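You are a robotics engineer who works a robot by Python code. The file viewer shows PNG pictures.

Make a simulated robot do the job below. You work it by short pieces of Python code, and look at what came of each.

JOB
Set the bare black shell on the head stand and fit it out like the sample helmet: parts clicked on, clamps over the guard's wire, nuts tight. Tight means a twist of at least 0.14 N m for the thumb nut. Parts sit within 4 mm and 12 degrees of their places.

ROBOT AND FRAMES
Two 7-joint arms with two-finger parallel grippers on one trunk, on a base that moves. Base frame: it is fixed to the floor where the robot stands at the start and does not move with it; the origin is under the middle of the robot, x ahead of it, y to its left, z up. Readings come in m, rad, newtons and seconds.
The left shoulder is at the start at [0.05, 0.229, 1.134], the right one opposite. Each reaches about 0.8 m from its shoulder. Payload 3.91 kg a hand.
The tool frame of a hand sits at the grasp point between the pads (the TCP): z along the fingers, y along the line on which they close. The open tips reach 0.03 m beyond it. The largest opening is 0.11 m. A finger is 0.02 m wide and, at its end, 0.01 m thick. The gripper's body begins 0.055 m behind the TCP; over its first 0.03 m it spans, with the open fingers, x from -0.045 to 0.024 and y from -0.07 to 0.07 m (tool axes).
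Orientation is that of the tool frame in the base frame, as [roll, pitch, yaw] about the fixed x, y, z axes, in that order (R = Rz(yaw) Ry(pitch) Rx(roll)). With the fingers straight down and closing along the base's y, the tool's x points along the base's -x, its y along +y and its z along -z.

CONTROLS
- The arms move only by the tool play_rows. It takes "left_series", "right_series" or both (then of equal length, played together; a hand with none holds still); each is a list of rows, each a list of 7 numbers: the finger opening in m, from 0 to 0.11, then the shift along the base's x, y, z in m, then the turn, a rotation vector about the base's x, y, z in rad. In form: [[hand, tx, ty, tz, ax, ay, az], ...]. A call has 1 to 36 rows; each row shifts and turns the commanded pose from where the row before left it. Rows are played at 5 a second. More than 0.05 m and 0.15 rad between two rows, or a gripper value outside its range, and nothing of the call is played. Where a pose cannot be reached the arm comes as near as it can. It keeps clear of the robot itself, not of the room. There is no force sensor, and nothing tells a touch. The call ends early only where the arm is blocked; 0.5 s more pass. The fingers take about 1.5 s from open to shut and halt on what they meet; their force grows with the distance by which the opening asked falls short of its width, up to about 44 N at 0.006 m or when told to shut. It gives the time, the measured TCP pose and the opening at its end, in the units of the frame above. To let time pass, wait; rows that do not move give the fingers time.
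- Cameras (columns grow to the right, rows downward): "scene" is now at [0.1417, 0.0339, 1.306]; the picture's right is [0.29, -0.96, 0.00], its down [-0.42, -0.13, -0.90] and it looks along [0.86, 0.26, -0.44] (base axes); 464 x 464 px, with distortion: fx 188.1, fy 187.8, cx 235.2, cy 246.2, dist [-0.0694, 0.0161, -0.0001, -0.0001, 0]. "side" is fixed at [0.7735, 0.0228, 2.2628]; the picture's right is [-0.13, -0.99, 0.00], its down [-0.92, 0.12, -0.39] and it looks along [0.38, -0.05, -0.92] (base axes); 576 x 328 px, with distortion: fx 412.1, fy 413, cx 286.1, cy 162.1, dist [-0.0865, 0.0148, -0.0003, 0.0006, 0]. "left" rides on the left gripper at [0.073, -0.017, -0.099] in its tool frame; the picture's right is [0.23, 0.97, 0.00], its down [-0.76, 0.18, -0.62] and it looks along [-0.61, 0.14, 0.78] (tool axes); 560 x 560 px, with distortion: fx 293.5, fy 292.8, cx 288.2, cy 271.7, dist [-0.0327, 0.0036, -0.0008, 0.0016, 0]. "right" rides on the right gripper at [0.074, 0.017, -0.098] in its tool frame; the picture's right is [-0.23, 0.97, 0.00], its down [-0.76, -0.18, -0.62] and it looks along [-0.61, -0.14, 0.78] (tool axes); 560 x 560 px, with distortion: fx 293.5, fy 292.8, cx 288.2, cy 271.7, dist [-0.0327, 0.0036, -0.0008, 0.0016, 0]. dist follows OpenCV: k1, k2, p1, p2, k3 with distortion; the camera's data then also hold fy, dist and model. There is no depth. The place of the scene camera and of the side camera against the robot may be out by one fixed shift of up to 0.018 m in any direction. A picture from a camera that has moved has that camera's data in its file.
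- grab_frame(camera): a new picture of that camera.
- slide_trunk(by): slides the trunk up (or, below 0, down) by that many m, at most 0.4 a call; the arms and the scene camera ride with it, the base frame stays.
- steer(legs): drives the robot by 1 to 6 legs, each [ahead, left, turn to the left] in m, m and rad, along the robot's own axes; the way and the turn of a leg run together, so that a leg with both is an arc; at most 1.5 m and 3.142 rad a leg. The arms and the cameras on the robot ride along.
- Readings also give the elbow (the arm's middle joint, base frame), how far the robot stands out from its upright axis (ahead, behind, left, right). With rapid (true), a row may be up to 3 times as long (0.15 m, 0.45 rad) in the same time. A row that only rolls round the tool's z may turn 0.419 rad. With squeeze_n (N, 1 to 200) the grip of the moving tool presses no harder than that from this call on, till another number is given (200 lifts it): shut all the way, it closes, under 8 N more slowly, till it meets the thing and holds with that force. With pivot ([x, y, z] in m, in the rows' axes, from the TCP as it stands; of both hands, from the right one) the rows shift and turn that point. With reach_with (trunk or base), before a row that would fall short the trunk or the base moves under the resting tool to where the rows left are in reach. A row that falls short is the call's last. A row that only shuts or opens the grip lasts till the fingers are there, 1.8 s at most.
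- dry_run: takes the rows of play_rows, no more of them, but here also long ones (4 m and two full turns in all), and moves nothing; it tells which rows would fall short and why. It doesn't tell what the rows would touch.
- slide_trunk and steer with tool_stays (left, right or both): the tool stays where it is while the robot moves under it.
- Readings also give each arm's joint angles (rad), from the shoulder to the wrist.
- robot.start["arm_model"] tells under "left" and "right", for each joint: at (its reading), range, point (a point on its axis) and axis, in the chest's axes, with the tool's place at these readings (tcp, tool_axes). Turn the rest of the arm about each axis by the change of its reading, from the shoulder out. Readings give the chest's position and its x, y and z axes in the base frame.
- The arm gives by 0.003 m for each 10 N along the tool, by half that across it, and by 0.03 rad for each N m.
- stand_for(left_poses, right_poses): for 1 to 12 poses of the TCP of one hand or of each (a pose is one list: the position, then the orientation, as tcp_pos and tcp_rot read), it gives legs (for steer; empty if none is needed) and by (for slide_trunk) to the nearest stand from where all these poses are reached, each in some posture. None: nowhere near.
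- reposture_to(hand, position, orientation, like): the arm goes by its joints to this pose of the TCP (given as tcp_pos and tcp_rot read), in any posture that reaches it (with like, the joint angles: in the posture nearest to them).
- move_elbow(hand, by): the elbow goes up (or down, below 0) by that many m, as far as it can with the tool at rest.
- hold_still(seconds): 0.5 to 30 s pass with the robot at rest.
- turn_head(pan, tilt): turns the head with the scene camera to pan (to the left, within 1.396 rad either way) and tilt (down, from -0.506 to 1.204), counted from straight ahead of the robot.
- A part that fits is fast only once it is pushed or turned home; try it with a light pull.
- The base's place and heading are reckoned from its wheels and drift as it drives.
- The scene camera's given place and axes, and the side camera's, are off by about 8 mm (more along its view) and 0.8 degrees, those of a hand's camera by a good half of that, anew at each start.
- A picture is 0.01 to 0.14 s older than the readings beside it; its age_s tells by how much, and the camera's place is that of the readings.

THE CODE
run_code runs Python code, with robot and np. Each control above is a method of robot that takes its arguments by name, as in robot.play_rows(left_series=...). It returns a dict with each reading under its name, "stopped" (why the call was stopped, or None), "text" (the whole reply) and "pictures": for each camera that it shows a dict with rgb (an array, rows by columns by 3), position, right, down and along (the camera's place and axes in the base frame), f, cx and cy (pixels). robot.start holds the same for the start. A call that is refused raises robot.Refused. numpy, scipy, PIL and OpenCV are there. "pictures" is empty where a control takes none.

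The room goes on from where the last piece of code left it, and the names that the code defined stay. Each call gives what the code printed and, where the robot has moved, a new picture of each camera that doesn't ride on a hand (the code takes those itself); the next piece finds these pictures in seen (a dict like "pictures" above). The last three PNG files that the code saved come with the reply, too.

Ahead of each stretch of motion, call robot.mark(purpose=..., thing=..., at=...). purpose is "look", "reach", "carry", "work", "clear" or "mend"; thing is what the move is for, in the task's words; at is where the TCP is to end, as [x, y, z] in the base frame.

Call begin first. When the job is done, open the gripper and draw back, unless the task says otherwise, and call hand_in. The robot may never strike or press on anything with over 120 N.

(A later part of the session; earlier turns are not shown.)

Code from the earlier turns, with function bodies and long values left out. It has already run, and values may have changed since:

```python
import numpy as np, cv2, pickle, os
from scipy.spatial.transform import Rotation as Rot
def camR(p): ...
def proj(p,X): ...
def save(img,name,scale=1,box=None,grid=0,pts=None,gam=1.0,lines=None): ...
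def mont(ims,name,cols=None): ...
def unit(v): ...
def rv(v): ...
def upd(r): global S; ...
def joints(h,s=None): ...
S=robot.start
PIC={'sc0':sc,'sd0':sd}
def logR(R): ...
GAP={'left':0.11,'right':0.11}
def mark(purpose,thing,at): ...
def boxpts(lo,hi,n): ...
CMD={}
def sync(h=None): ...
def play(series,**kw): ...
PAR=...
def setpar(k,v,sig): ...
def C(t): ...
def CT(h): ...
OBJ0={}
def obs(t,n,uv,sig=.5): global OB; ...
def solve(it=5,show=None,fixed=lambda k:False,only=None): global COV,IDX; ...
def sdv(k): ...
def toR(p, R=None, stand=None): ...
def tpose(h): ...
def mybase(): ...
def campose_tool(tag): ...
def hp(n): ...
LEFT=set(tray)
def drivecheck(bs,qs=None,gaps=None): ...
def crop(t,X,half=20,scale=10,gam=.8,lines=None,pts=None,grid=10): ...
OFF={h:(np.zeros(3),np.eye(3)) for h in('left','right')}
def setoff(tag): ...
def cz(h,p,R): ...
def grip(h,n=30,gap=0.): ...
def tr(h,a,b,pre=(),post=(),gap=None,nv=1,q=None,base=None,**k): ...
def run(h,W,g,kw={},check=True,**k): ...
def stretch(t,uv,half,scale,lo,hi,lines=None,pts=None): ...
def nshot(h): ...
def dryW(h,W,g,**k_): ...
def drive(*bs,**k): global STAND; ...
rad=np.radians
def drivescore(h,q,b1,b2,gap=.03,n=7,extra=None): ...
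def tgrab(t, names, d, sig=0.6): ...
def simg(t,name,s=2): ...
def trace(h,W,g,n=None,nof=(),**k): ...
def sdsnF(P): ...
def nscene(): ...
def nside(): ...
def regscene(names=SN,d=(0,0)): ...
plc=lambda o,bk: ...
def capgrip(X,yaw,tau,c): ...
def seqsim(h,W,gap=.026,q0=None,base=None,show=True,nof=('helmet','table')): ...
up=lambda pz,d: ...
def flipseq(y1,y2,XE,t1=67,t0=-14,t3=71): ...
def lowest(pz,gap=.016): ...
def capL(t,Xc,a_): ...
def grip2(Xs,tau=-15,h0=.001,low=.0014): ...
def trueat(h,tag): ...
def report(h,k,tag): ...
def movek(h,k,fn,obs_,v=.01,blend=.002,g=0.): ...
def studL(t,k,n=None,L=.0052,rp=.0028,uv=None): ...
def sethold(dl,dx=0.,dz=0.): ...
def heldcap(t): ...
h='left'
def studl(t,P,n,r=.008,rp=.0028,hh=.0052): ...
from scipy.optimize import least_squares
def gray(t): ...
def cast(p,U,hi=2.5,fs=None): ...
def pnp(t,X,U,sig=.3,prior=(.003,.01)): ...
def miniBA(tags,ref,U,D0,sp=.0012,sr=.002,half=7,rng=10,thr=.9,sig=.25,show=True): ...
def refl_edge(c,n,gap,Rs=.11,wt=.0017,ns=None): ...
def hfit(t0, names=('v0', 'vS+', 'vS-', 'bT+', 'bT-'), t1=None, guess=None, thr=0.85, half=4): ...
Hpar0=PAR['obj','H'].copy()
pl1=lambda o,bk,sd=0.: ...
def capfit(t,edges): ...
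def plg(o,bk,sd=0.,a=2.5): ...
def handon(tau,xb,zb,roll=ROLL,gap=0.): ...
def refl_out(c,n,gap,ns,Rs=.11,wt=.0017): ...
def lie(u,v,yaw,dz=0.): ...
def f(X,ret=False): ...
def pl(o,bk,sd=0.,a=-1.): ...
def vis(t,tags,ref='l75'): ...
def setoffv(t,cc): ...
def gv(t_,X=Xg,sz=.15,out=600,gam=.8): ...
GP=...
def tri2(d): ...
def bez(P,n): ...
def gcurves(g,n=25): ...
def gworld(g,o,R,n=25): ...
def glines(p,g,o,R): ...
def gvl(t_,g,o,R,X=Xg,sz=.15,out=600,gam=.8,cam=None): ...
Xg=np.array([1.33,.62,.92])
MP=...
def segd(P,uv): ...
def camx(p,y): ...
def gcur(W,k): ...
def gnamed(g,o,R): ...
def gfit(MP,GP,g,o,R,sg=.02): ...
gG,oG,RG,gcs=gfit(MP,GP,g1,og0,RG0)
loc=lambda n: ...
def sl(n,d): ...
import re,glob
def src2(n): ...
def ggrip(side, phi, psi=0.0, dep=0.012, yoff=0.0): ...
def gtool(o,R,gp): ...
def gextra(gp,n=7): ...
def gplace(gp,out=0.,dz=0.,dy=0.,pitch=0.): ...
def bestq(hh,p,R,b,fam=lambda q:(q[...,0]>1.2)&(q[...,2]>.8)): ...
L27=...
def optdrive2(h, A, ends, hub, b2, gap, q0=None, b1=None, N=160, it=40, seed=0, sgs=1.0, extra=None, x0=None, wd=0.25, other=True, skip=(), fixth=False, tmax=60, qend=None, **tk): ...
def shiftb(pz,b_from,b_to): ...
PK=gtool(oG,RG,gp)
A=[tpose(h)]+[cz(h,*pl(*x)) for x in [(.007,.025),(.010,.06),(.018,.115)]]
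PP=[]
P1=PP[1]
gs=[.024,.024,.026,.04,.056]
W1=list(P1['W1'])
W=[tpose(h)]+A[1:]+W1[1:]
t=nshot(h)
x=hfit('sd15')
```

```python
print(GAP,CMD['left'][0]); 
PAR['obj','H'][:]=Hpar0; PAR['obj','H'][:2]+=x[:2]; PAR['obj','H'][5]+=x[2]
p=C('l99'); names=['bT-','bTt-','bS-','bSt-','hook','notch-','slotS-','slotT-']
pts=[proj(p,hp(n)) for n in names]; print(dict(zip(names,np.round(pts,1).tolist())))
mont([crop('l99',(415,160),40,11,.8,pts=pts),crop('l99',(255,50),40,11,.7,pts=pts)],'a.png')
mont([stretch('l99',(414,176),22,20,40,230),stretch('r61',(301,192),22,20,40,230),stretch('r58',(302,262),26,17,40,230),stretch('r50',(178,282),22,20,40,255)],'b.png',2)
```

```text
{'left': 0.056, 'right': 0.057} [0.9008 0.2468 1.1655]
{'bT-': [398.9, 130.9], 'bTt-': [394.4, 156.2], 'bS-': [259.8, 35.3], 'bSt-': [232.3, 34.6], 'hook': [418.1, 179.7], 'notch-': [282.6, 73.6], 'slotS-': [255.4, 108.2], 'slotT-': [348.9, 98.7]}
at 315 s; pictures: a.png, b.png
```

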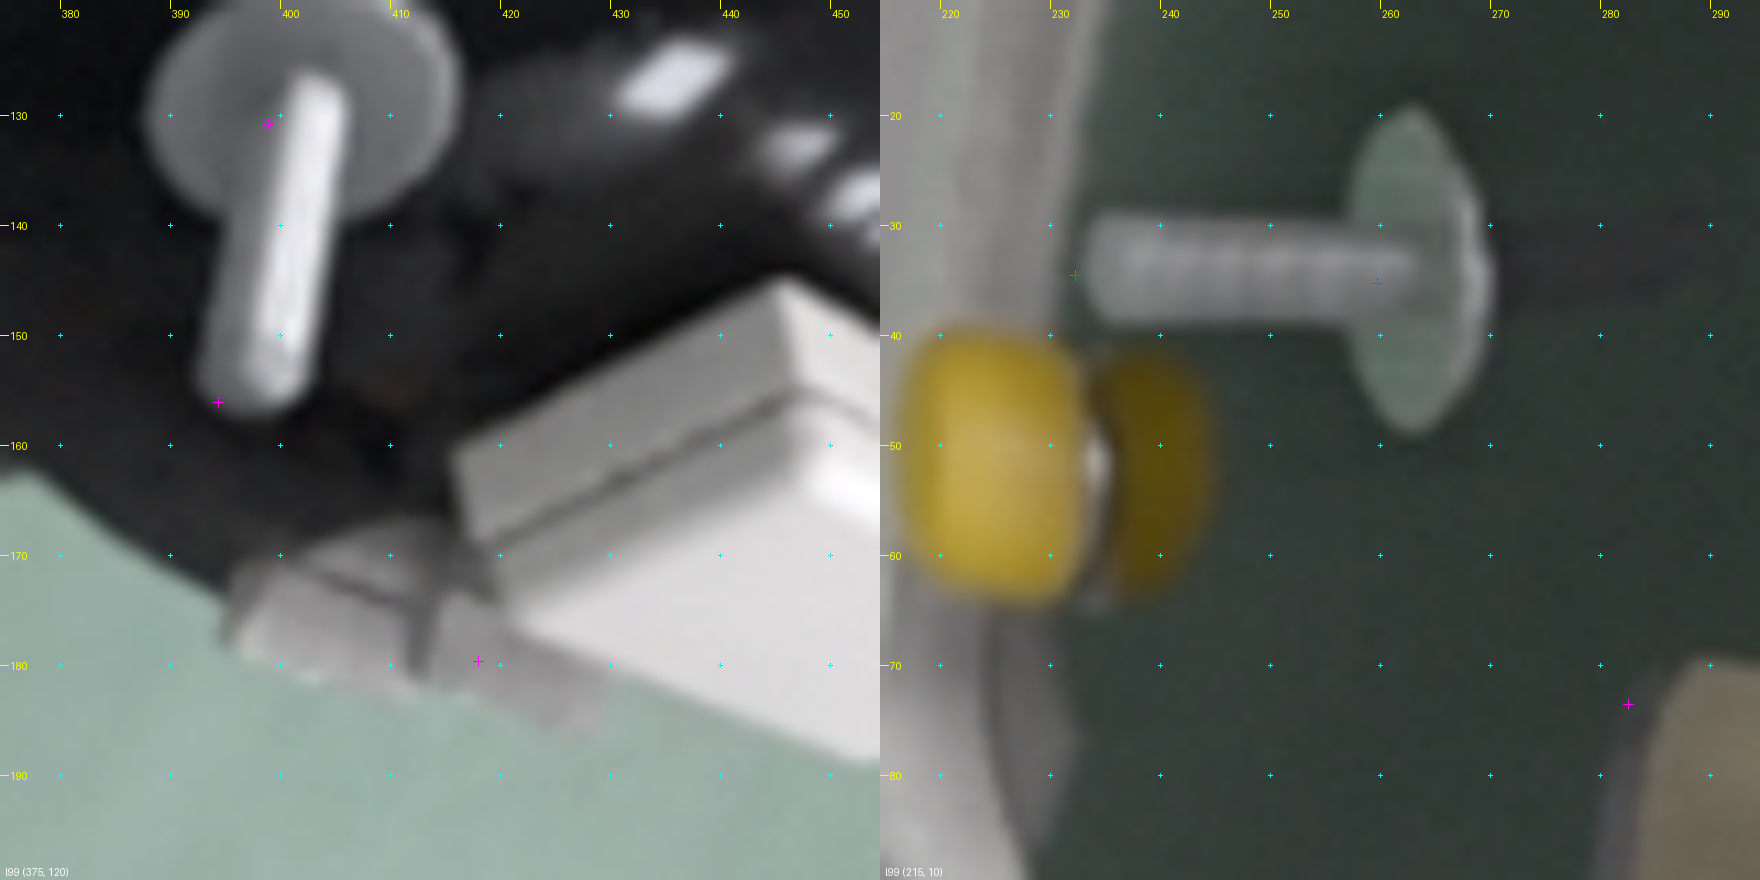

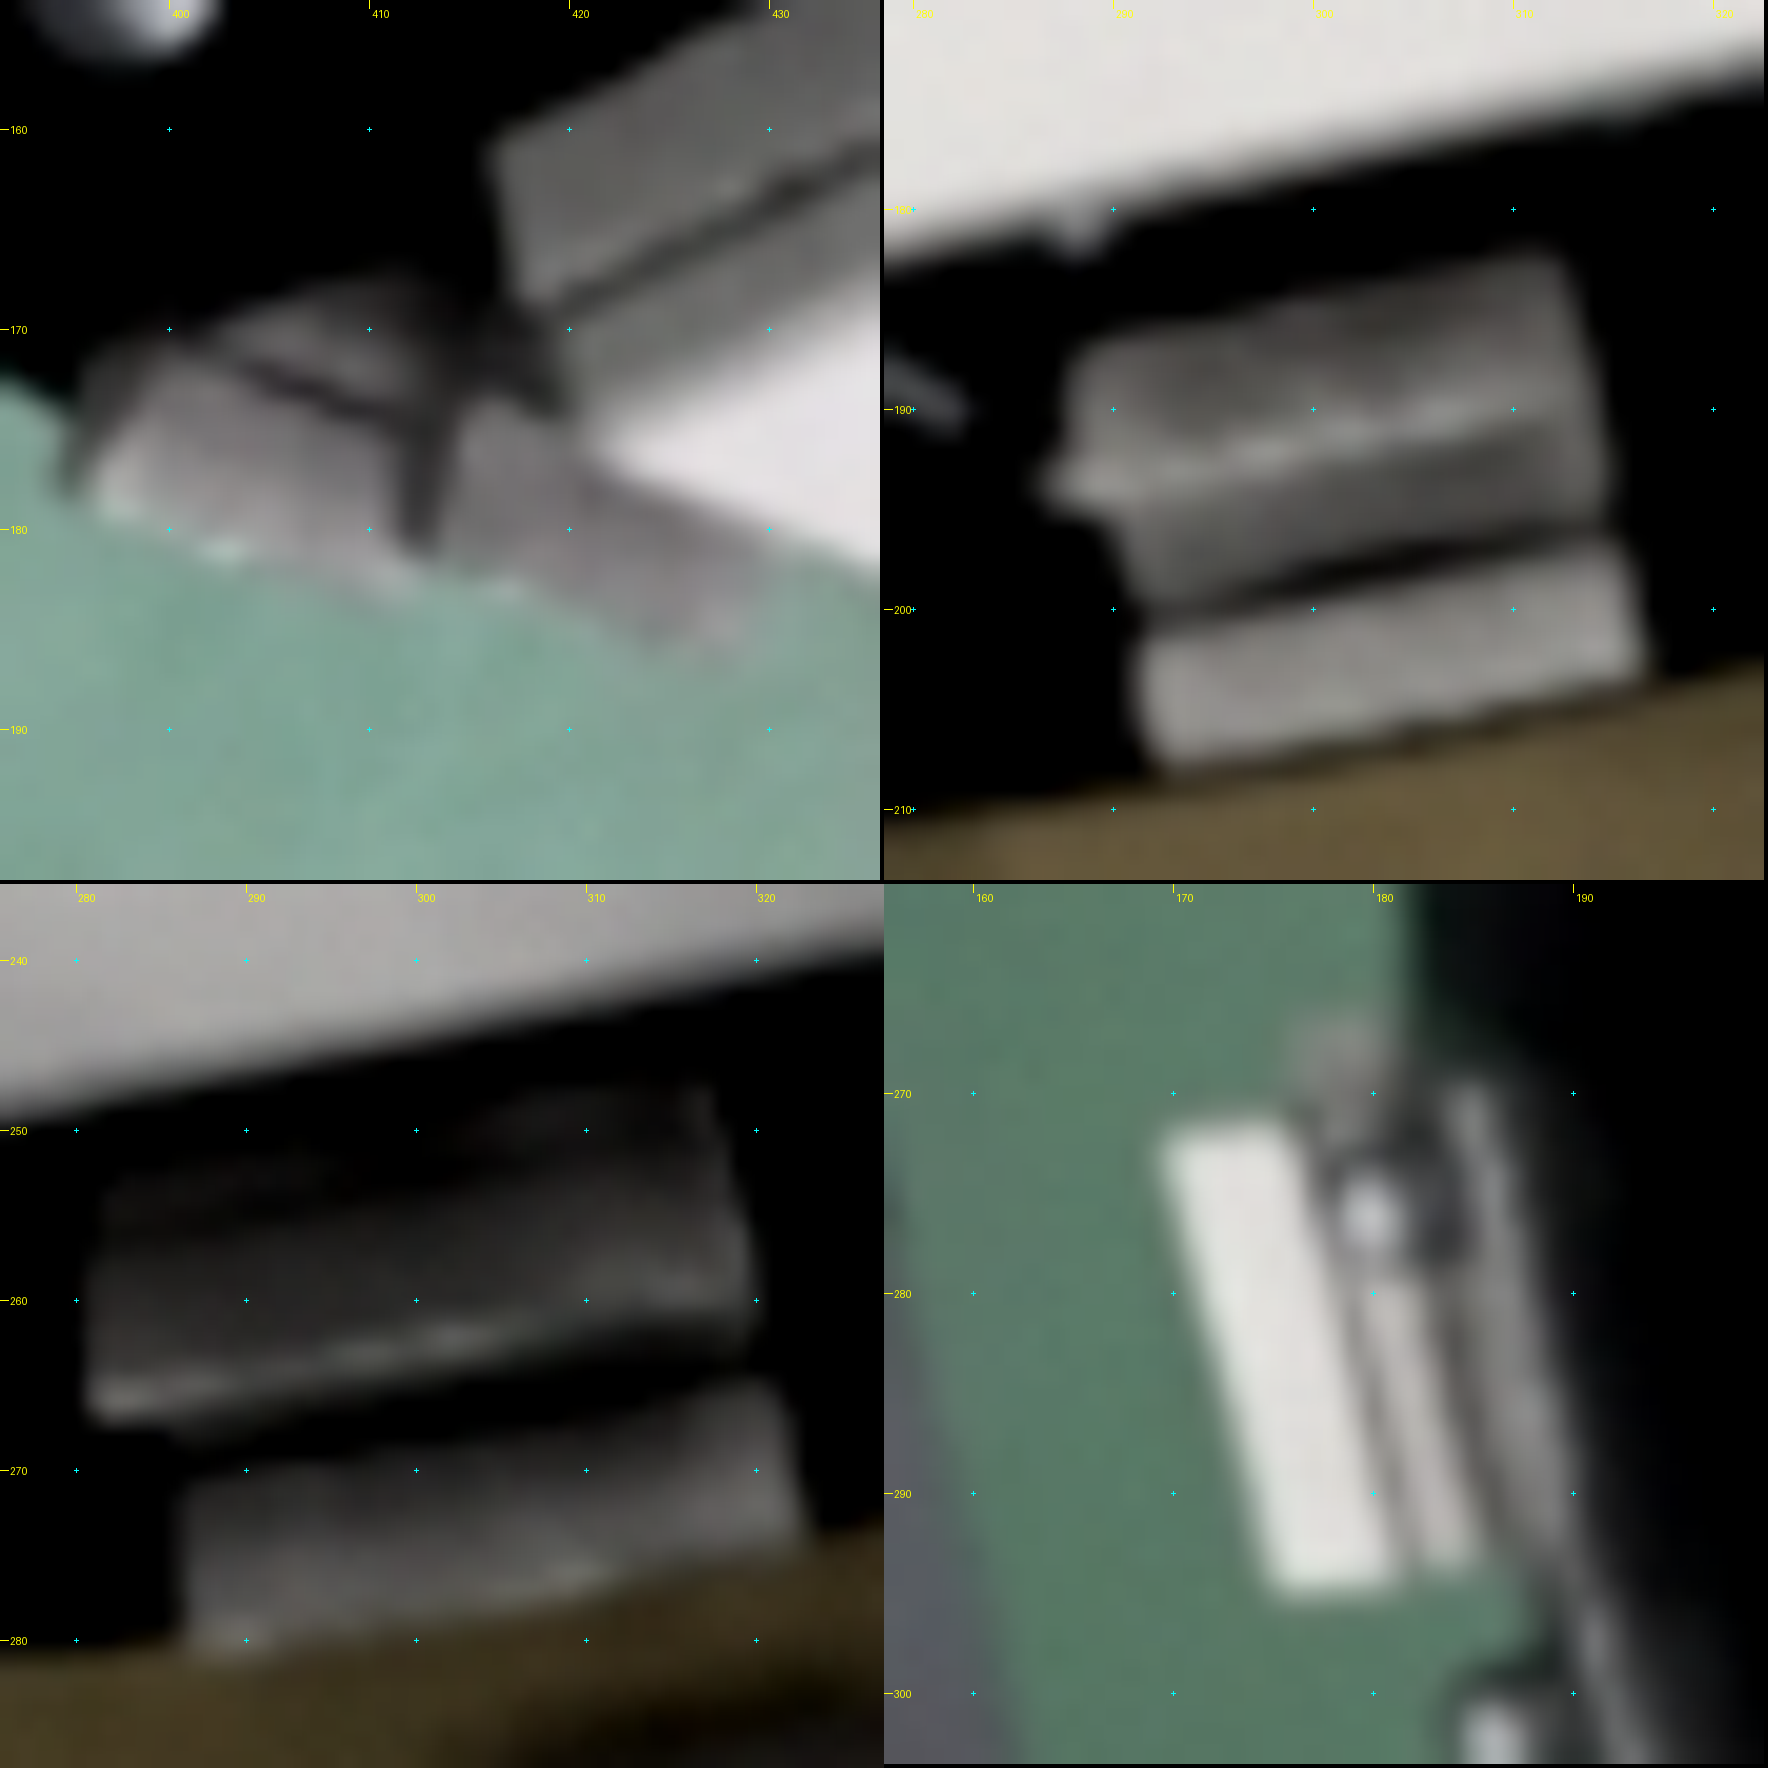

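```python
setpar(('obj','H'),PAR['obj','H'].copy(),(.001,.001,.0005,.004,.004,.008))
for n,uv in [('bT-',(402,128.8)),('bTt-',(397.3,153.5)),('bS-',(263,34.3)),('bSt-',(234.7,33.7))]: obs('l99','H:'+n,uv,.6)
m='H61_'; OBJ0[m]=OBJ0['H']; setpar(('obj',m),PAR['obj','H17_'].copy(),(.002,.002,.0005,.005,.005,.015))
mont([crop('r61',(250,182),22,18,.8),crop('r61',(355,158),22,18,.8)],'a.png')
for n,v in [('cu',(126,12,52)),('cl',(130,12,42)),('clr',(122,12,41)),('cur',(118,12,51))]: setpar(('m',n),np.array(v)*1e-3,[.01]*3)
for n,uv in [('bT-',(250.5,180.5)),('bTt-',(235.5,184.8)),('bT+',(349.5,158.5)),('cu-',(286.7,193.8)),('cu+',(314.3,189.3)),('cl-',(292,207.3)),('cl+',(316.3,203)),('clr-',(291.5,201.3)),('clr+',(315,196.8)),('cur-',(288,187)),('cur+',(312.2,182.5))]: obs('r61',m+':'+n,uv,.6)
for n,uv in [('cu-',(413.3,181.3)),('cu+',(429,186)),('cl-',(396.2,179)),('cl+',(412.5,183.7)),('clr-',(399.7,171.3))]: obs('l99','H:'+n,uv,.7)
solve(4,show=('l99','r61'))
for n in ['cu','cl','clr','cur','bT','bTt','bS','bSt','hook']: print(n,(PAR['m',n]*1e3).round(1),(sdv(('m',n))*1e3).round(1))
print(PAR['obj','H'],mybase())
```

```text
l99 9 rms 0.51 worst H:cl+ [-0.6  0.4] | nuis [-0.2  0.3  0. ] [-0.03 -0.03  0.  ]
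r61 11 rms 0.50 worst H61_:cu- [0.8 0.4] | nuis [-0.3  0.1 -0.3] [-0.   -0.03 -0.03]
cu [130.4  11.7  53.8] [0.7 0.3 0.6]
cl [131.  11.  39.] [0.7 0.3 0.6]
clr [125.1  10.8  40.4] [0.7 0.4 0.7]
cur [121.7  10.7  54.1] [4.1 0.4 3.1]
bT [104.5  45.7  57.4] [0.4 0.2 0.4]
bTt [120.6  55.1  67. ] [0.4 0.2 0.4]
bS [ 59.3 101.7 -36.5] [0.3 0.3 0.3]
bSt [ 66.8 121.  -36.6] [0.3 0.3 0.3]
hook [125.8   0.   51.6] [1.8 0.  4.6]
[ 0.9941  0.3282  1.0749 -0.003  -0.0005  0.0098] [ 0.1593  0.4025 -1.1644  1.1326]
at 315 s; pictures: a.png
```

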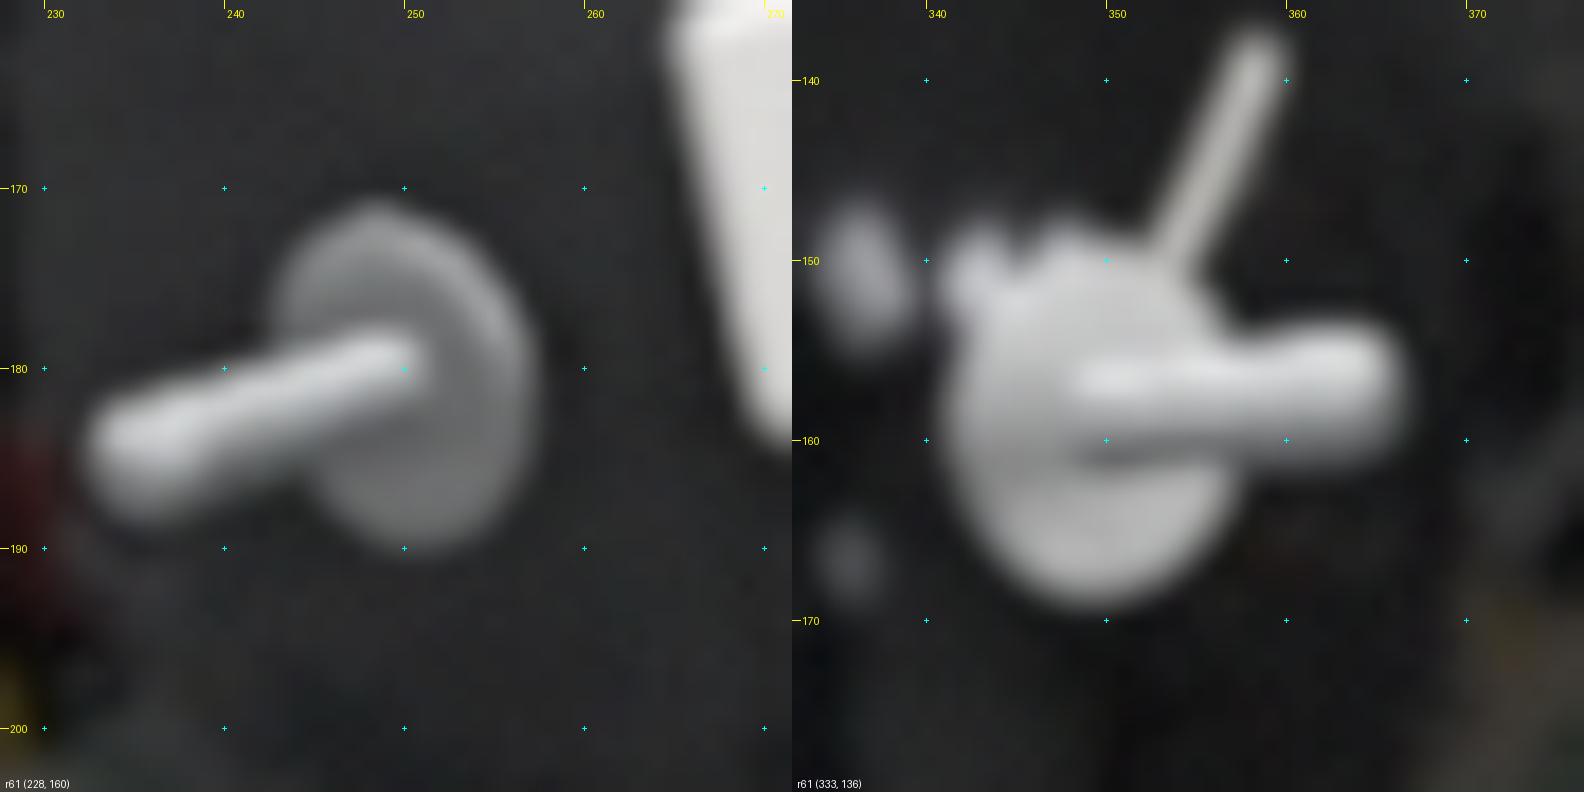

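```python
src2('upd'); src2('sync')
b2=P1['b2'].copy(); q=joints(h); b=mybase(); bu=b.copy(); bu[3]=b2[3]
print(drivescore(h,q[None],b[None],bu[None],.06,5)*.04,drivescore(h,q[None],bu[None],b2[None],.06,15)*.04)
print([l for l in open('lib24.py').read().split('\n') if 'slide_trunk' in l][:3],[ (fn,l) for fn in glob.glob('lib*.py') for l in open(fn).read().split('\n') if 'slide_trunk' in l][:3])
```

```text
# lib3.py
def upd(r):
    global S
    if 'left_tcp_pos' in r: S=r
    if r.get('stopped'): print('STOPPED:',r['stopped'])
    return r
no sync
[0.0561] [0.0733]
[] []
at 315 s; pictures: none, as the robot has not moved
```

```python
r=upd(robot.slide_trunk(by=float(b2[3]-mybase()[3]))); sync(); print(mybase(),S['trunk travel left (down, up)'])
drive(b2); ts=nscene(); t=nshot(h); print(ts,t,tpose(h)[0],joints(h).round(2))
p=C(t); mont([save(p,None,1.6,lines=glines(p,gG,oG,RG) if (Xg-p['position'])@p['along']>0 else None,pts=[proj(p,PAR['p',n]) for n in LEFT if (PAR['p',n]-p['position'])@p['along']>.05]),save(C(ts),None,1.93,lines=glines(C(ts),gG,oG,RG))],'a.png')
```

```text
[ 0.1593  0.4025 -1.1644  1.2679] [-0.488, 0.015]
legs [[ 0.05   0.342 -0.16 ]] base [ 0.4978  0.4687 -1.3224  1.268 ] stand 14 t 321.4
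sc35 l100 [1.1547 0.4199 1.2992] [ 2.32  0.31  1.24  1.78  1.45  1.71 -0.87]
at 321 s; pictures: scene, side, a.png
```

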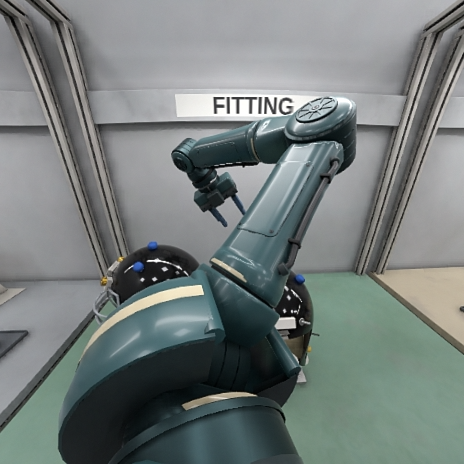

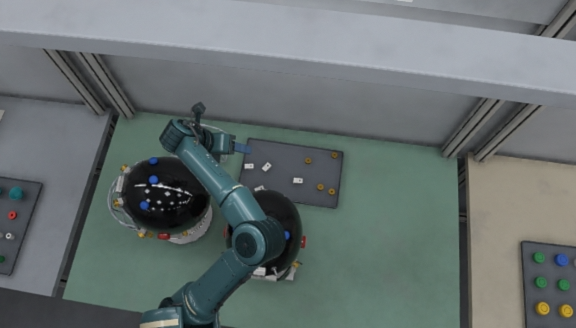

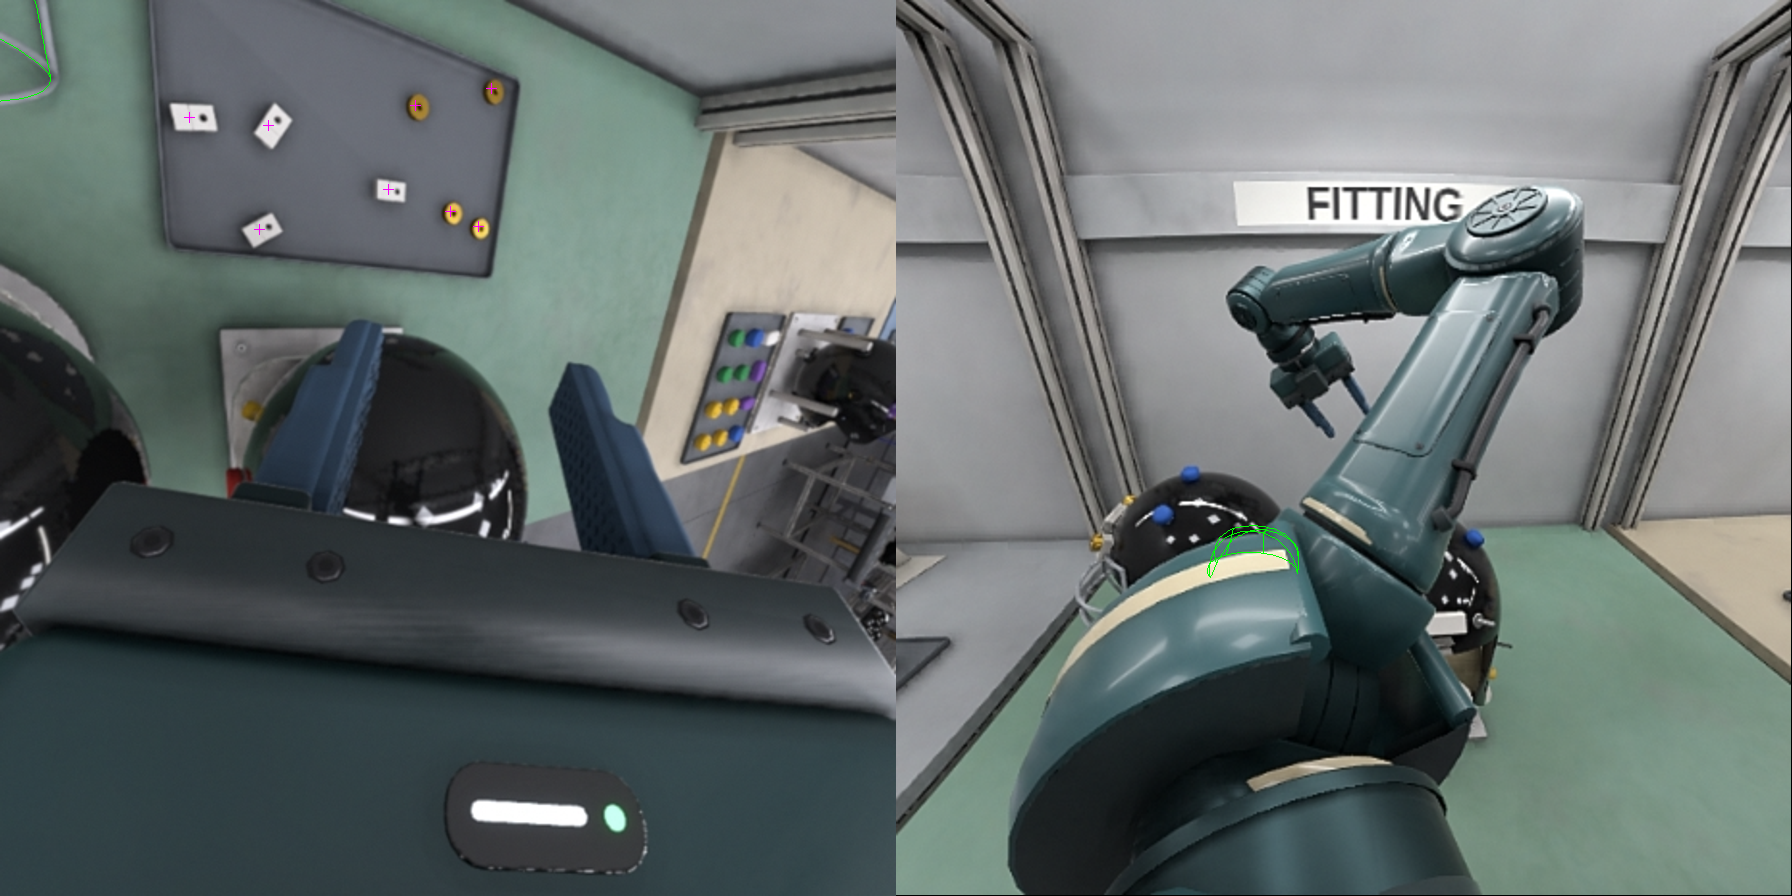

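```python
tgrab(t,sorted(LEFT),np.array([2,0.]))
OFF[h]=(np.zeros(3),np.eye(3))
HV=(PK[0]-PK[1][:,2]*.055,PK[1])
W,qe,s=tr(h,tpose(h),HV,gap=.056,near=[2],it=6,N=128); print([w[0].round(3) for w in W]); trace(h,W,.056); _=seqsim(h,W+[PK],.056); print(dryW(h,W+[PK],.056) if 0 else '')
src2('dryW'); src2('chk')
```

```text
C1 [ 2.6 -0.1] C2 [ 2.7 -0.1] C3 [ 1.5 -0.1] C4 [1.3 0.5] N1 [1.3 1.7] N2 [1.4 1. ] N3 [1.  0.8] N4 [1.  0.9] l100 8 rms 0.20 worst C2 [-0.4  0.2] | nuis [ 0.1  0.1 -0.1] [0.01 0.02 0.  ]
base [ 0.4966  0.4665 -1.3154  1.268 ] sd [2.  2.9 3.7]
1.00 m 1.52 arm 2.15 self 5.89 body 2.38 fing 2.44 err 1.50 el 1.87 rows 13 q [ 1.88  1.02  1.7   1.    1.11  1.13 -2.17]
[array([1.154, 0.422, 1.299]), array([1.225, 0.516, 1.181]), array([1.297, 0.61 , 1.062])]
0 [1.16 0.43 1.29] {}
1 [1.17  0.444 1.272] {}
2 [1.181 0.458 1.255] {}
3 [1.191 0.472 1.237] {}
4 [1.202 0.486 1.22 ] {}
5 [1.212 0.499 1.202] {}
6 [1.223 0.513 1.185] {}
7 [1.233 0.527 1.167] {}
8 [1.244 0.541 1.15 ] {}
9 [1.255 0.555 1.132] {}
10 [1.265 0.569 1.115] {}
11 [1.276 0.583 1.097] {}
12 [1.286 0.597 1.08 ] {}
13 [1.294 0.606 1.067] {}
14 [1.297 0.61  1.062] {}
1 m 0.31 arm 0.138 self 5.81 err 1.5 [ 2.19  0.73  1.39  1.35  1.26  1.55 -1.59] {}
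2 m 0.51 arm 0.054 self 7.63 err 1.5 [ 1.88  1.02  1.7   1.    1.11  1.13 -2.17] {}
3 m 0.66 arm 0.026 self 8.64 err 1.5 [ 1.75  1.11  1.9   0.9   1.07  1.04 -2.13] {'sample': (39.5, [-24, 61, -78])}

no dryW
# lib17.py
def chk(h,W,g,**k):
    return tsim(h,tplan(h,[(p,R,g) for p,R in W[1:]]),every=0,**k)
at 321 s; pictures: none, as the robot has not moved
```

```python
print(dryW(h,W+[PK],.056))
mark('reach','face guard',toR(PK[0])); run(h,W,.056); t=nshot(h); print(t); p=C(t)
mont([save(p,None,2,lines=glines(p,gG,oG,RG),grid=40)],'a.png'); _=seqsim(h,[tpose(h),PK],.056)
```

```text
16 rows: every row is in reach
{'stopped': None, 'text': 'every row is in reach', 'every row is in reach': '', 'pictures': {}}
left at [1.293  0.6318 1.0632] meas-cmd mm [ 0.2 -1.4  1.1] deg [-0.04 -0.07  0.07] gap 0.0564 q [ 1.91  1.02  1.7   1.01  1.09  1.12 -2.17] elb [1.03 0.43 1.31] cz 1.268
l101
1 m 0.66 arm 0.028 self 8.64 err 1.5 [ 1.77  1.11  1.91  0.9   1.05  1.03 -2.12] {'sample': (39.5, [-24, 61, -78])}
at 325 s; pictures: scene, side, a.png
```

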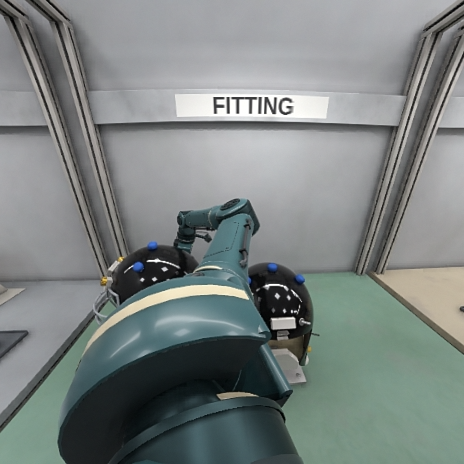

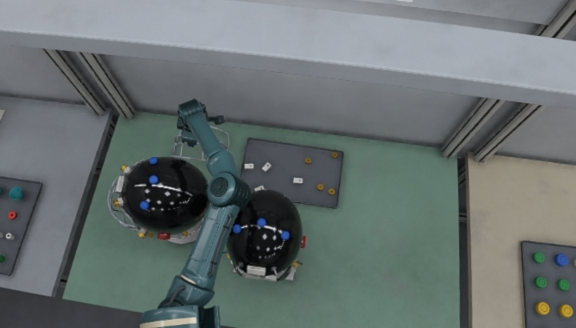

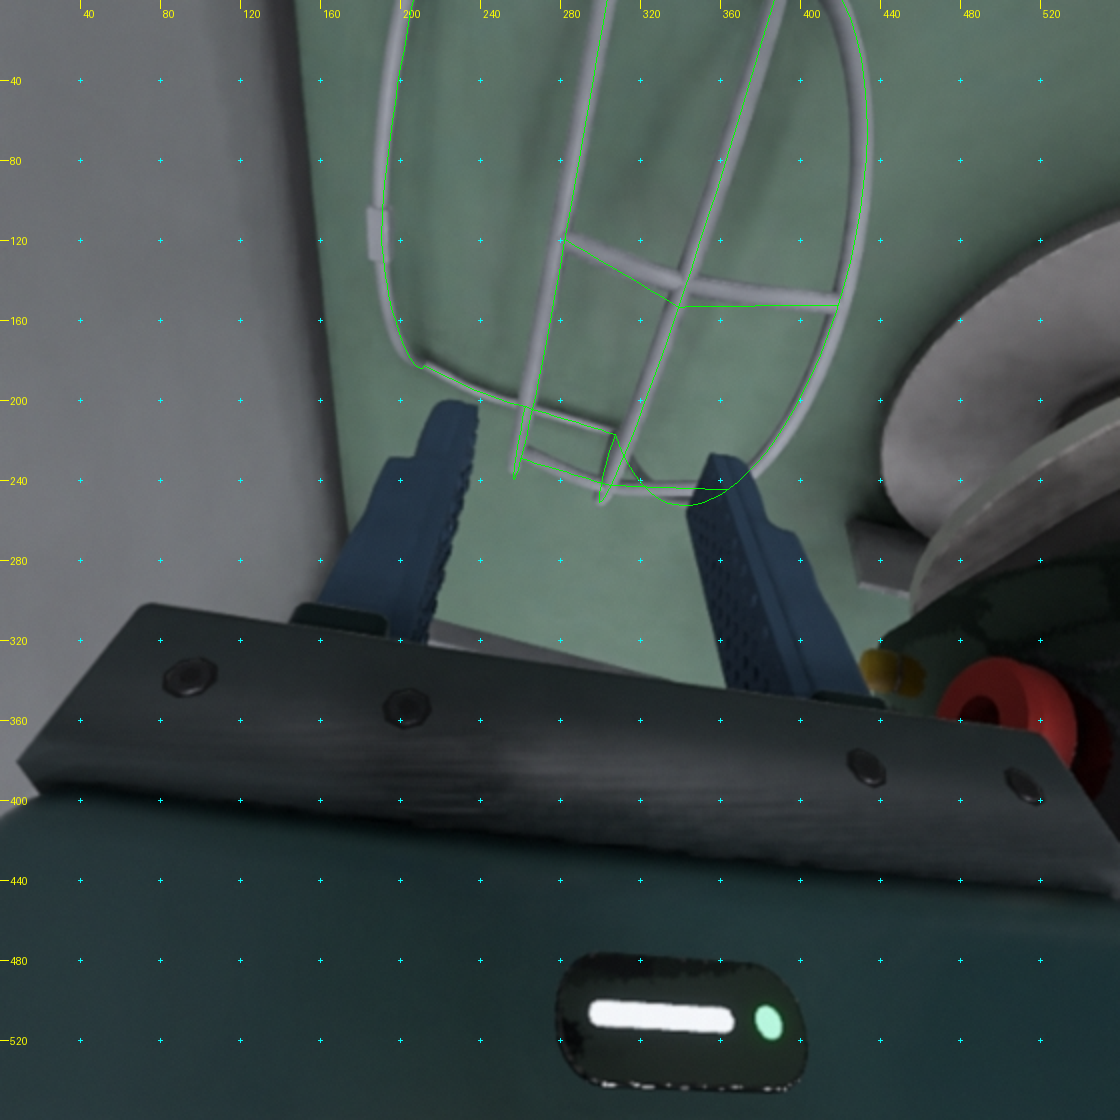

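```python
L27+='''
def autopts(t,g,o,R,cam=None,step=2,rng=7,mode='chroma',ymax=None,keys=None,wd=.0062):
    from scipy.ndimage import map_coordinates
    p=C(t) if cam is None else cam; im=PIC[t]['rgb'].astype(float); W=gworld(g,o,R); PR={k:proj(p,v) for k,v in W.items()}; out={}
    F=-(im[...,1]-(im[...,0]+im[...,2])/2)/(im.mean(2)+15) if mode=='chroma' else np.log(im.mean(2)+8)
    F=cv2.GaussianBlur(F,(0,0),.7); allp={k:proj(p,v) for k,v in gworld(g,o,R,100).items()}
    for k,P in PR.items():
        if keys and k not in keys: continue
        oth=np.concatenate([v for k2,v in allp.items() if k2[:-1]!=k[:-1] or k[:-1] in('vert','side') and k2!=k])
        for i in range(1,len(P)-1,step):
            u=P[i]; c=(W[k][i]-p['position'])@camR(p)
            if c[2]<.03 or np.hypot(c[0],c[1])>1.4*c[2] or not(8<u[0]<im.shape[1]-8 and 8<u[1]<im.shape[0]-8): continue
            if ymax is not None and not ymax(u): continue
            w=wd*p['f']/c[2]
            if np.linalg.norm(oth-u,axis=1).min()<1.3*w+2: continue
            d=unit(P[i+1]-P[i-1]); n=np.array([-d[1],d[0]]); s=np.arange(-rng-w,rng+w,.25)
            pr=np.mean([map_coordinates(F,[u[1]+n[1]*s+d[1]*a,u[0]+n[0]*s+d[0]*a],order=1) for a in(-1.5,0,1.5)],0); gr=np.gradient(pr); m=int(round(w/.25))
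            best=None
            for mm in range(int(m*.75),int(m*1.3)+1):
                sc=np.sqrt(np.clip(gr[:-mm],0,None)*np.clip(-gr[mm:],0,None)); j=sc.argmax()
                if best is None or sc[j]>best[0]: best=(sc[j],(s[j]+s[j+mm])/2,mm*.25/w)
            if best[0]>(.005 if mode=='chroma' else .02) and abs(best[1])<rng: out.setdefault(k,[]).append(tuple(u+n*best[1])); AW.append(best[2])
    return out
AW=[]
def handmask(h,gap):
    sg=1 if h=='left' else -1
    def f(u):
        if u[1]>295+(u[0]-70)*.145: return False
        q=CT(h)
        for s in(1,-1):
            B=proj(q,boxpts([-.011,gap/2-.001,-.06],[.011,gap/2+.018,.031],(2,2,2))*[1,s,1]); hull=cv2.convexHull(B.astype(np.float32))
            if cv2.pointPolygonTest(hull,(float(u[0]),float(u[1])),True)>-6: return False
        return True
    return f
'''
exec(L27)
MP['l101']=autopts('l101',gG,oG,RG,ymax=handmask(h,.056),rng=8); print(np.median(AW))
MP['l101']['vert+']=[(295,125),(320,134),(360,145),(400,150)]; MP['l101']['vert-']=[(280,236),(320,244.5),(340,244.7)]
GP['Sl']['l101']=(189.2,116.7); GP['Tb']['l101']=(210,182.5); GP['Bb']['l101']=(308,216)
for t_ in ['r47','r48','r49','r35','r42']:
    a=autopts(t_,gG,oG,RG,cam=gcs[t_],ymax=lambda u:u[0]<190 or u[1]<150,rng=4,step=3); MP[t_]={k_:v for k_,v in a.items()}
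gG2,oG2,RG2,gcs=gfit(MP,GP,gG,oG,RG); print((gG2*1e3).round(1),oG2.round(4),RG2.round(3))
pts=np.concatenate([np.array(v) for v in MP['l101'].values()])
save(gcs['l101'],'a.png',3.2,(160,0,460,280),lines=glines(gcs['l101'],gG2,oG2,RG2),pts=pts,grid=20)
```

```text
0.9791857852249141
cost 69.20956846822432 356
[ -53.1   88.9   -1.6  -52.8   99.   -57.9  -52.5   99.9 -110.4  -20.6   76.5   -0.9   28.1   23.7  102.9  -65.2   58.2  -68.2   50.    19.7   97.7
 -104.6   65.8 -101.1   54.8   11.6   97.7 -135.9   47.5 -151.5   49.9    0.3    3.7   38.9   38.9   38.5] [1.3902 0.6221 0.9378] [[-0.017  0.001  1.   ]
 [ 0.012 -1.     0.001]
 [ 1.     0.012  0.017]]
at 325 s; pictures: a.png
```

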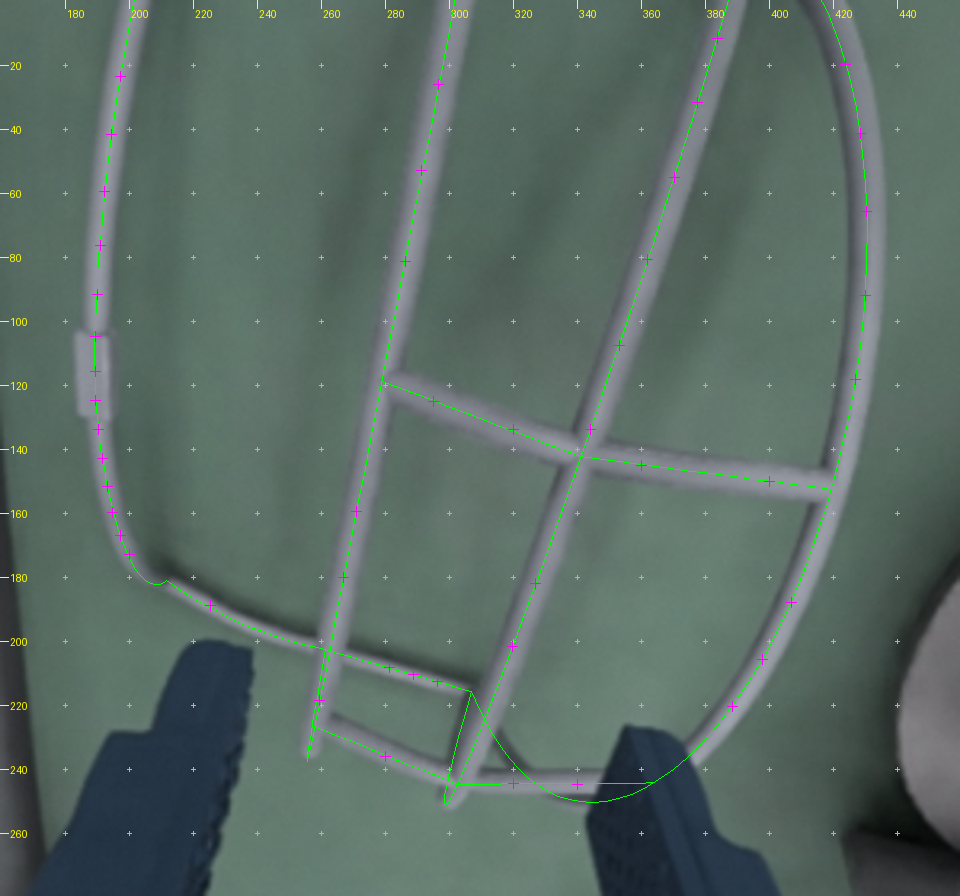

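```python
gG,oG,RG=gG2,oG2,RG2; gp=ggrip(1,rad(5),rad(-12)); PK=gtool(oG,RG,gp)
dcam=gcs['l101']['position']-C('l101')['position']; print(dcam*1e3); setoff('l101')
tgt=cz(h,PK[0]-dcam*.7,PK[1])
run(h,[tpose(h),tgt],.056,v=.03); t0=nshot(h); grip(h,200); t=nshot(h); print(S['left_finger_gap'],t0,t)
mont([save(C(t_),None,2,(100,0,500,340),lines=glines(C(t_),gG,oG,RG),grid=40) for t_ in(t0,t)],'a.png')
```

```text
[-1.2549  0.0928 -0.7348]
offset cmd-true mm [-0.2  0.4 -0.5] deg [ 0.02  0.03 -0.09]
left at [1.2986 0.6439 1.0078] meas-cmd mm [-1.4  0.5 -1.3] deg [ 0.08 -0.23 -0.06] gap 0.0564 q [ 1.78  1.11  1.9   0.91  1.04  1.03 -2.13] elb [1.04 0.45 1.29] cz 1.268
0.0377 l102 l103
at 327 s; pictures: scene, side, a.png
```

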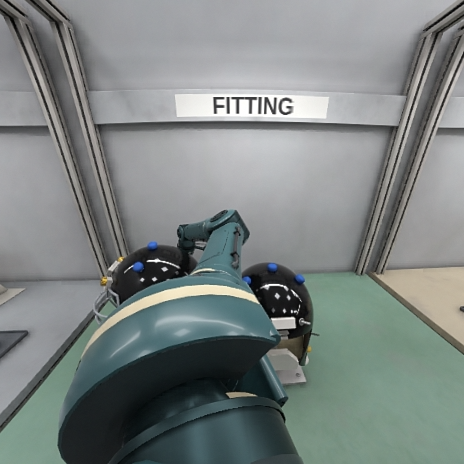

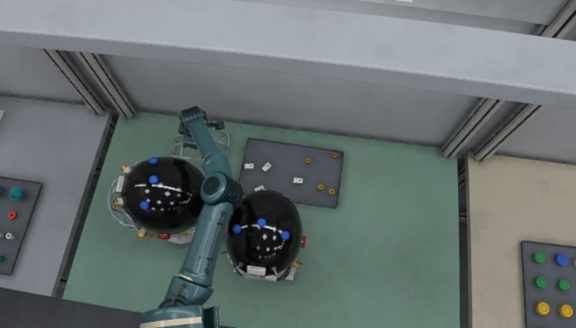

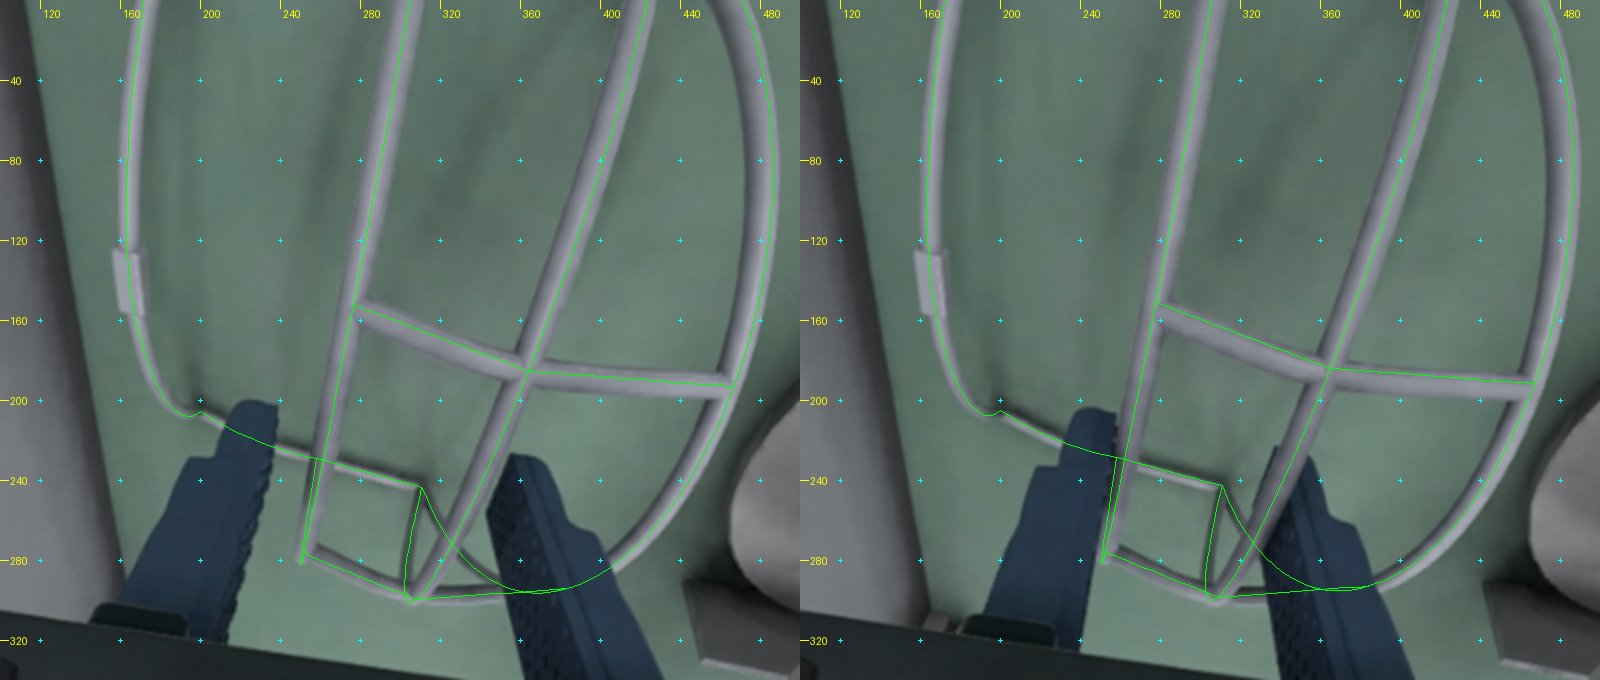

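```python
MP['l102']=autopts('l102',gG,oG,RG,ymax=handmask(h,.056),rng=8)
MP['l102']['vert+']=[(300,165.5),(340,181),(400,191),(440,194)]; MP['l102']['vert-']=[(280,287),(330,298.5)]
GP['Sl']['l102']=(164,141.5); GP['Tb']['l102']=(200,205.5); GP['Bb']['l102']=(310.5,244)
gG,oG,RG,gcs=gfit(MP,GP,gG,oG,RG); print((gG*1e3).round(1),oG.round(4),(gcs['l102']['position']-C('l102')['position'])*1e3)
L27+='''
def gpose(t,o,R,cam,pts=None,named={},mode='chroma',it=2,rng=7,mask=None,sp=(.004,.04),keys=None):
    for _ in range(it):
        P=autopts(t,gG,o,R,cam=cam,rng=rng,ymax=mask,mode=mode,step=1,keys=keys) if pts is None else pts
        def f(x):
            o_=o+x[:3]; R_=rv(x[3:])@R; W=gworld(gG,o_,R_); N=gnamed(gG,o_,R_); r=[]
            for k_,us in P.items():
                Q=proj(cam,gcur(W,k_)); r+=[segd(Q,np.array(u))/.7 for u in us]
            for n,u in named.items(): r+=list((proj(cam,N[n])-u)/.7)
            return np.r_[r,x[:3]/sp[0],x[3:]/sp[1]]
        s=least_squares(f,np.zeros(6),loss='soft_l1',x_scale=.001); o=o+s.x[:3]; R=rv(s.x[3:])@R
    print('gpose n',len(s.fun)-6,'res %.2f'%np.abs(s.fun[:-6]).mean(),'sd',(np.sqrt(np.diag(np.linalg.inv(s.jac.T@s.jac)))*[1e3,1e3,1e3,57,57,57]).round(1)); return o,R,P
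'''
exec(L27); open('lib27.py','w').write(L27)
p,R=campose_tool('l103'); oT,RT=R.T@(oG-p),R.T@RG; print(oT*1e3)
oT,RT,P=gpose('l103',oT,RT,CT(h),named={'Sl':(165.5,142),'Tb':(201,206),'Bb':(311,244)},mask=handmask(h,.038)); print(oT*1e3)
gp=(-RT.T@oT,RT.T); print(gp[0]*1e3,np.degrees(logR(gp[1]@ggrip(1,rad(5),rad(-12))[1].T)))
save(PIC['l103'],'a.png',3,(100,0,500,340),lines=glines(CT(h),gG,oT,RT),pts=np.concatenate([np.array(v) for v in P.values()]),grid=40)
```

```text
cost 80.23594025780685 410
[ -53.3   89.    -1.4  -53.    99.1  -58.   -52.6  100.1 -110.7  -17.6   73.3   -0.9   25.2   26.3  103.5  -65.6   58.4  -68.6   44.7   18.    97.9
 -105.    66.1 -101.4   55.7   12.1   98.1 -136.5   48.  -152.    49.     0.4    3.8   38.5   38.8   38.5] [1.3906 0.6228 0.9372] [-0.5286 -1.7386  0.9603]
[ 14.592  -79.4972  78.9027]
gpose n 94 res 0.39 sd [0.2 0.1 0.1 0.1 0.1 0.1]
[ 12.9275 -79.2653  80.1537]
[ 73.4807   3.73   -86.3794] [-0.2455  0.2579  0.0618]
at 327 s; pictures: a.png
```

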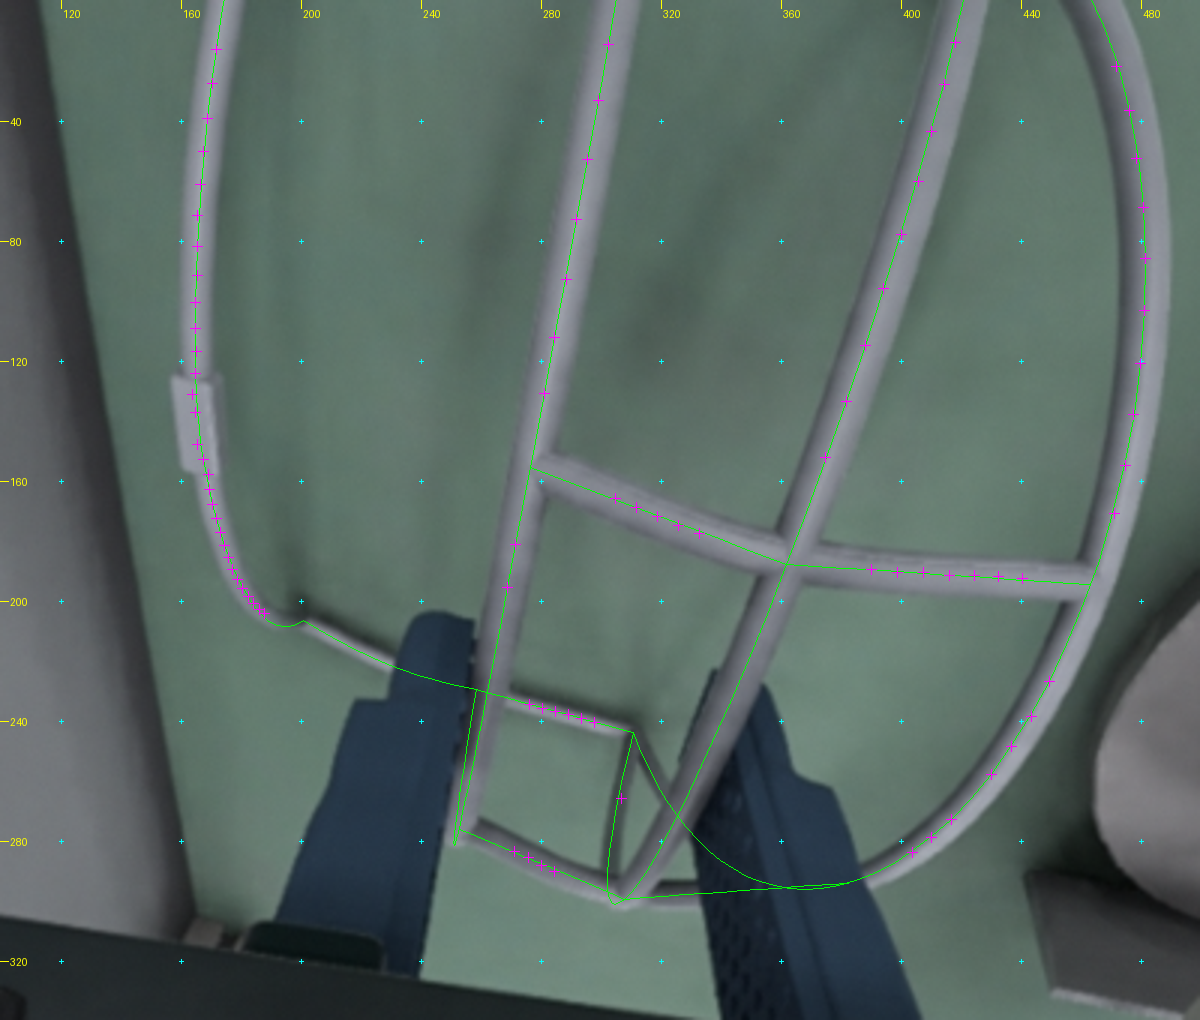

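```python
EXG=gextra(gp,6); print(len(EXG))
b1=mybase(); cur=tpose(h); A=[cur,(cur[0]+[0,-.005,.035],cur[1])]
PRE=gplace(gp,.06); PL=gplace(gp,.02)
PP=[]
for i,(b3,d,a) in enumerate([((.03,.35,rad(-76),1.268),(1.2,.47,1.36),-1.0),((.03,.2,rad(-76),1.268),(1.15,.45,1.36),-1.3),((.0,.4,rad(-76),1.15),(1.2,.47,1.36),-1.2)]):
    hub=(np.array(d),Rot.from_rotvec([0,a,0]).as_matrix()@cur[1])
    PP.append(optdrive2(h,A,[PRE,PL],hub,np.array(b3),.038,extra=EXG,body=.0,fing=.0,it=30,N=128,tmax=45,seed=i))
```

```text
84
cem 30 its best -144.829
m 0.00 arm 5.52 self 2.20 body 3.64 fing -0.90 err -190.04 el 3.67 rows 65 q [ 2.97 -0.22  2.3   2.19  1.54  0.14 -2.12]
m 0.06 arm 5.52 self 1.80 body 6.00 fing 1.44 err -1.62 el 2.72 rows 10 q [ 0.72  0.19  1.56  1.34  2.83 -0.13 -1.96]
[-190.04   -1.62    1.      1.      1.  ] b2 [-0.06   0.421 -1.36   1.268] drive 0.53 hub [1.092 0.513 1.355] -> [0.519 0.166 1.319]
cem 30 its best -144.862
m 0.00 arm 5.52 self 6.63 body 0.93 fing -1.72 err -190.04 el 4.05 rows 64 q [ 2.97  1.59  2.57  2.48 -1.02 -1.12 -1.94]
m 0.00 arm 5.52 self 7.39 body 6.00 fing 0.62 err 1.08 el 3.46 rows 12 q [ 2.96  1.67  2.57  1.64 -0.33 -1.56 -2.38]
[-190.04    0.      1.      1.      1.  ] b2 [-0.002  0.291 -1.09   1.268] drive 0.60 hub [1.088 0.508 1.283] -> [0.45  0.077 1.139]
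cem 30 its best -144.790
m 0.00 arm 5.52 self 8.06 body -0.18 fing -2.14 err -190.04 el 4.03 rows 67 q [ 2.97  1.1   2.27  2.1   1.93 -0.03 -2.48]
m 1.02 arm 5.52 self 4.36 body 6.00 fing 0.80 err 1.38 el 1.02 rows 16 q [ 1.35  0.45  1.79  0.66  2.52 -0.52 -2.45]
[-190.04    0.79    1.      1.      1.  ] b2 [-0.14   0.566 -1.321  1.15 ] drive 0.35 hub [1.193 0.518 1.339] -> [0.37  0.403 0.828]
at 327 s; pictures: none, as the robot has not moved
```

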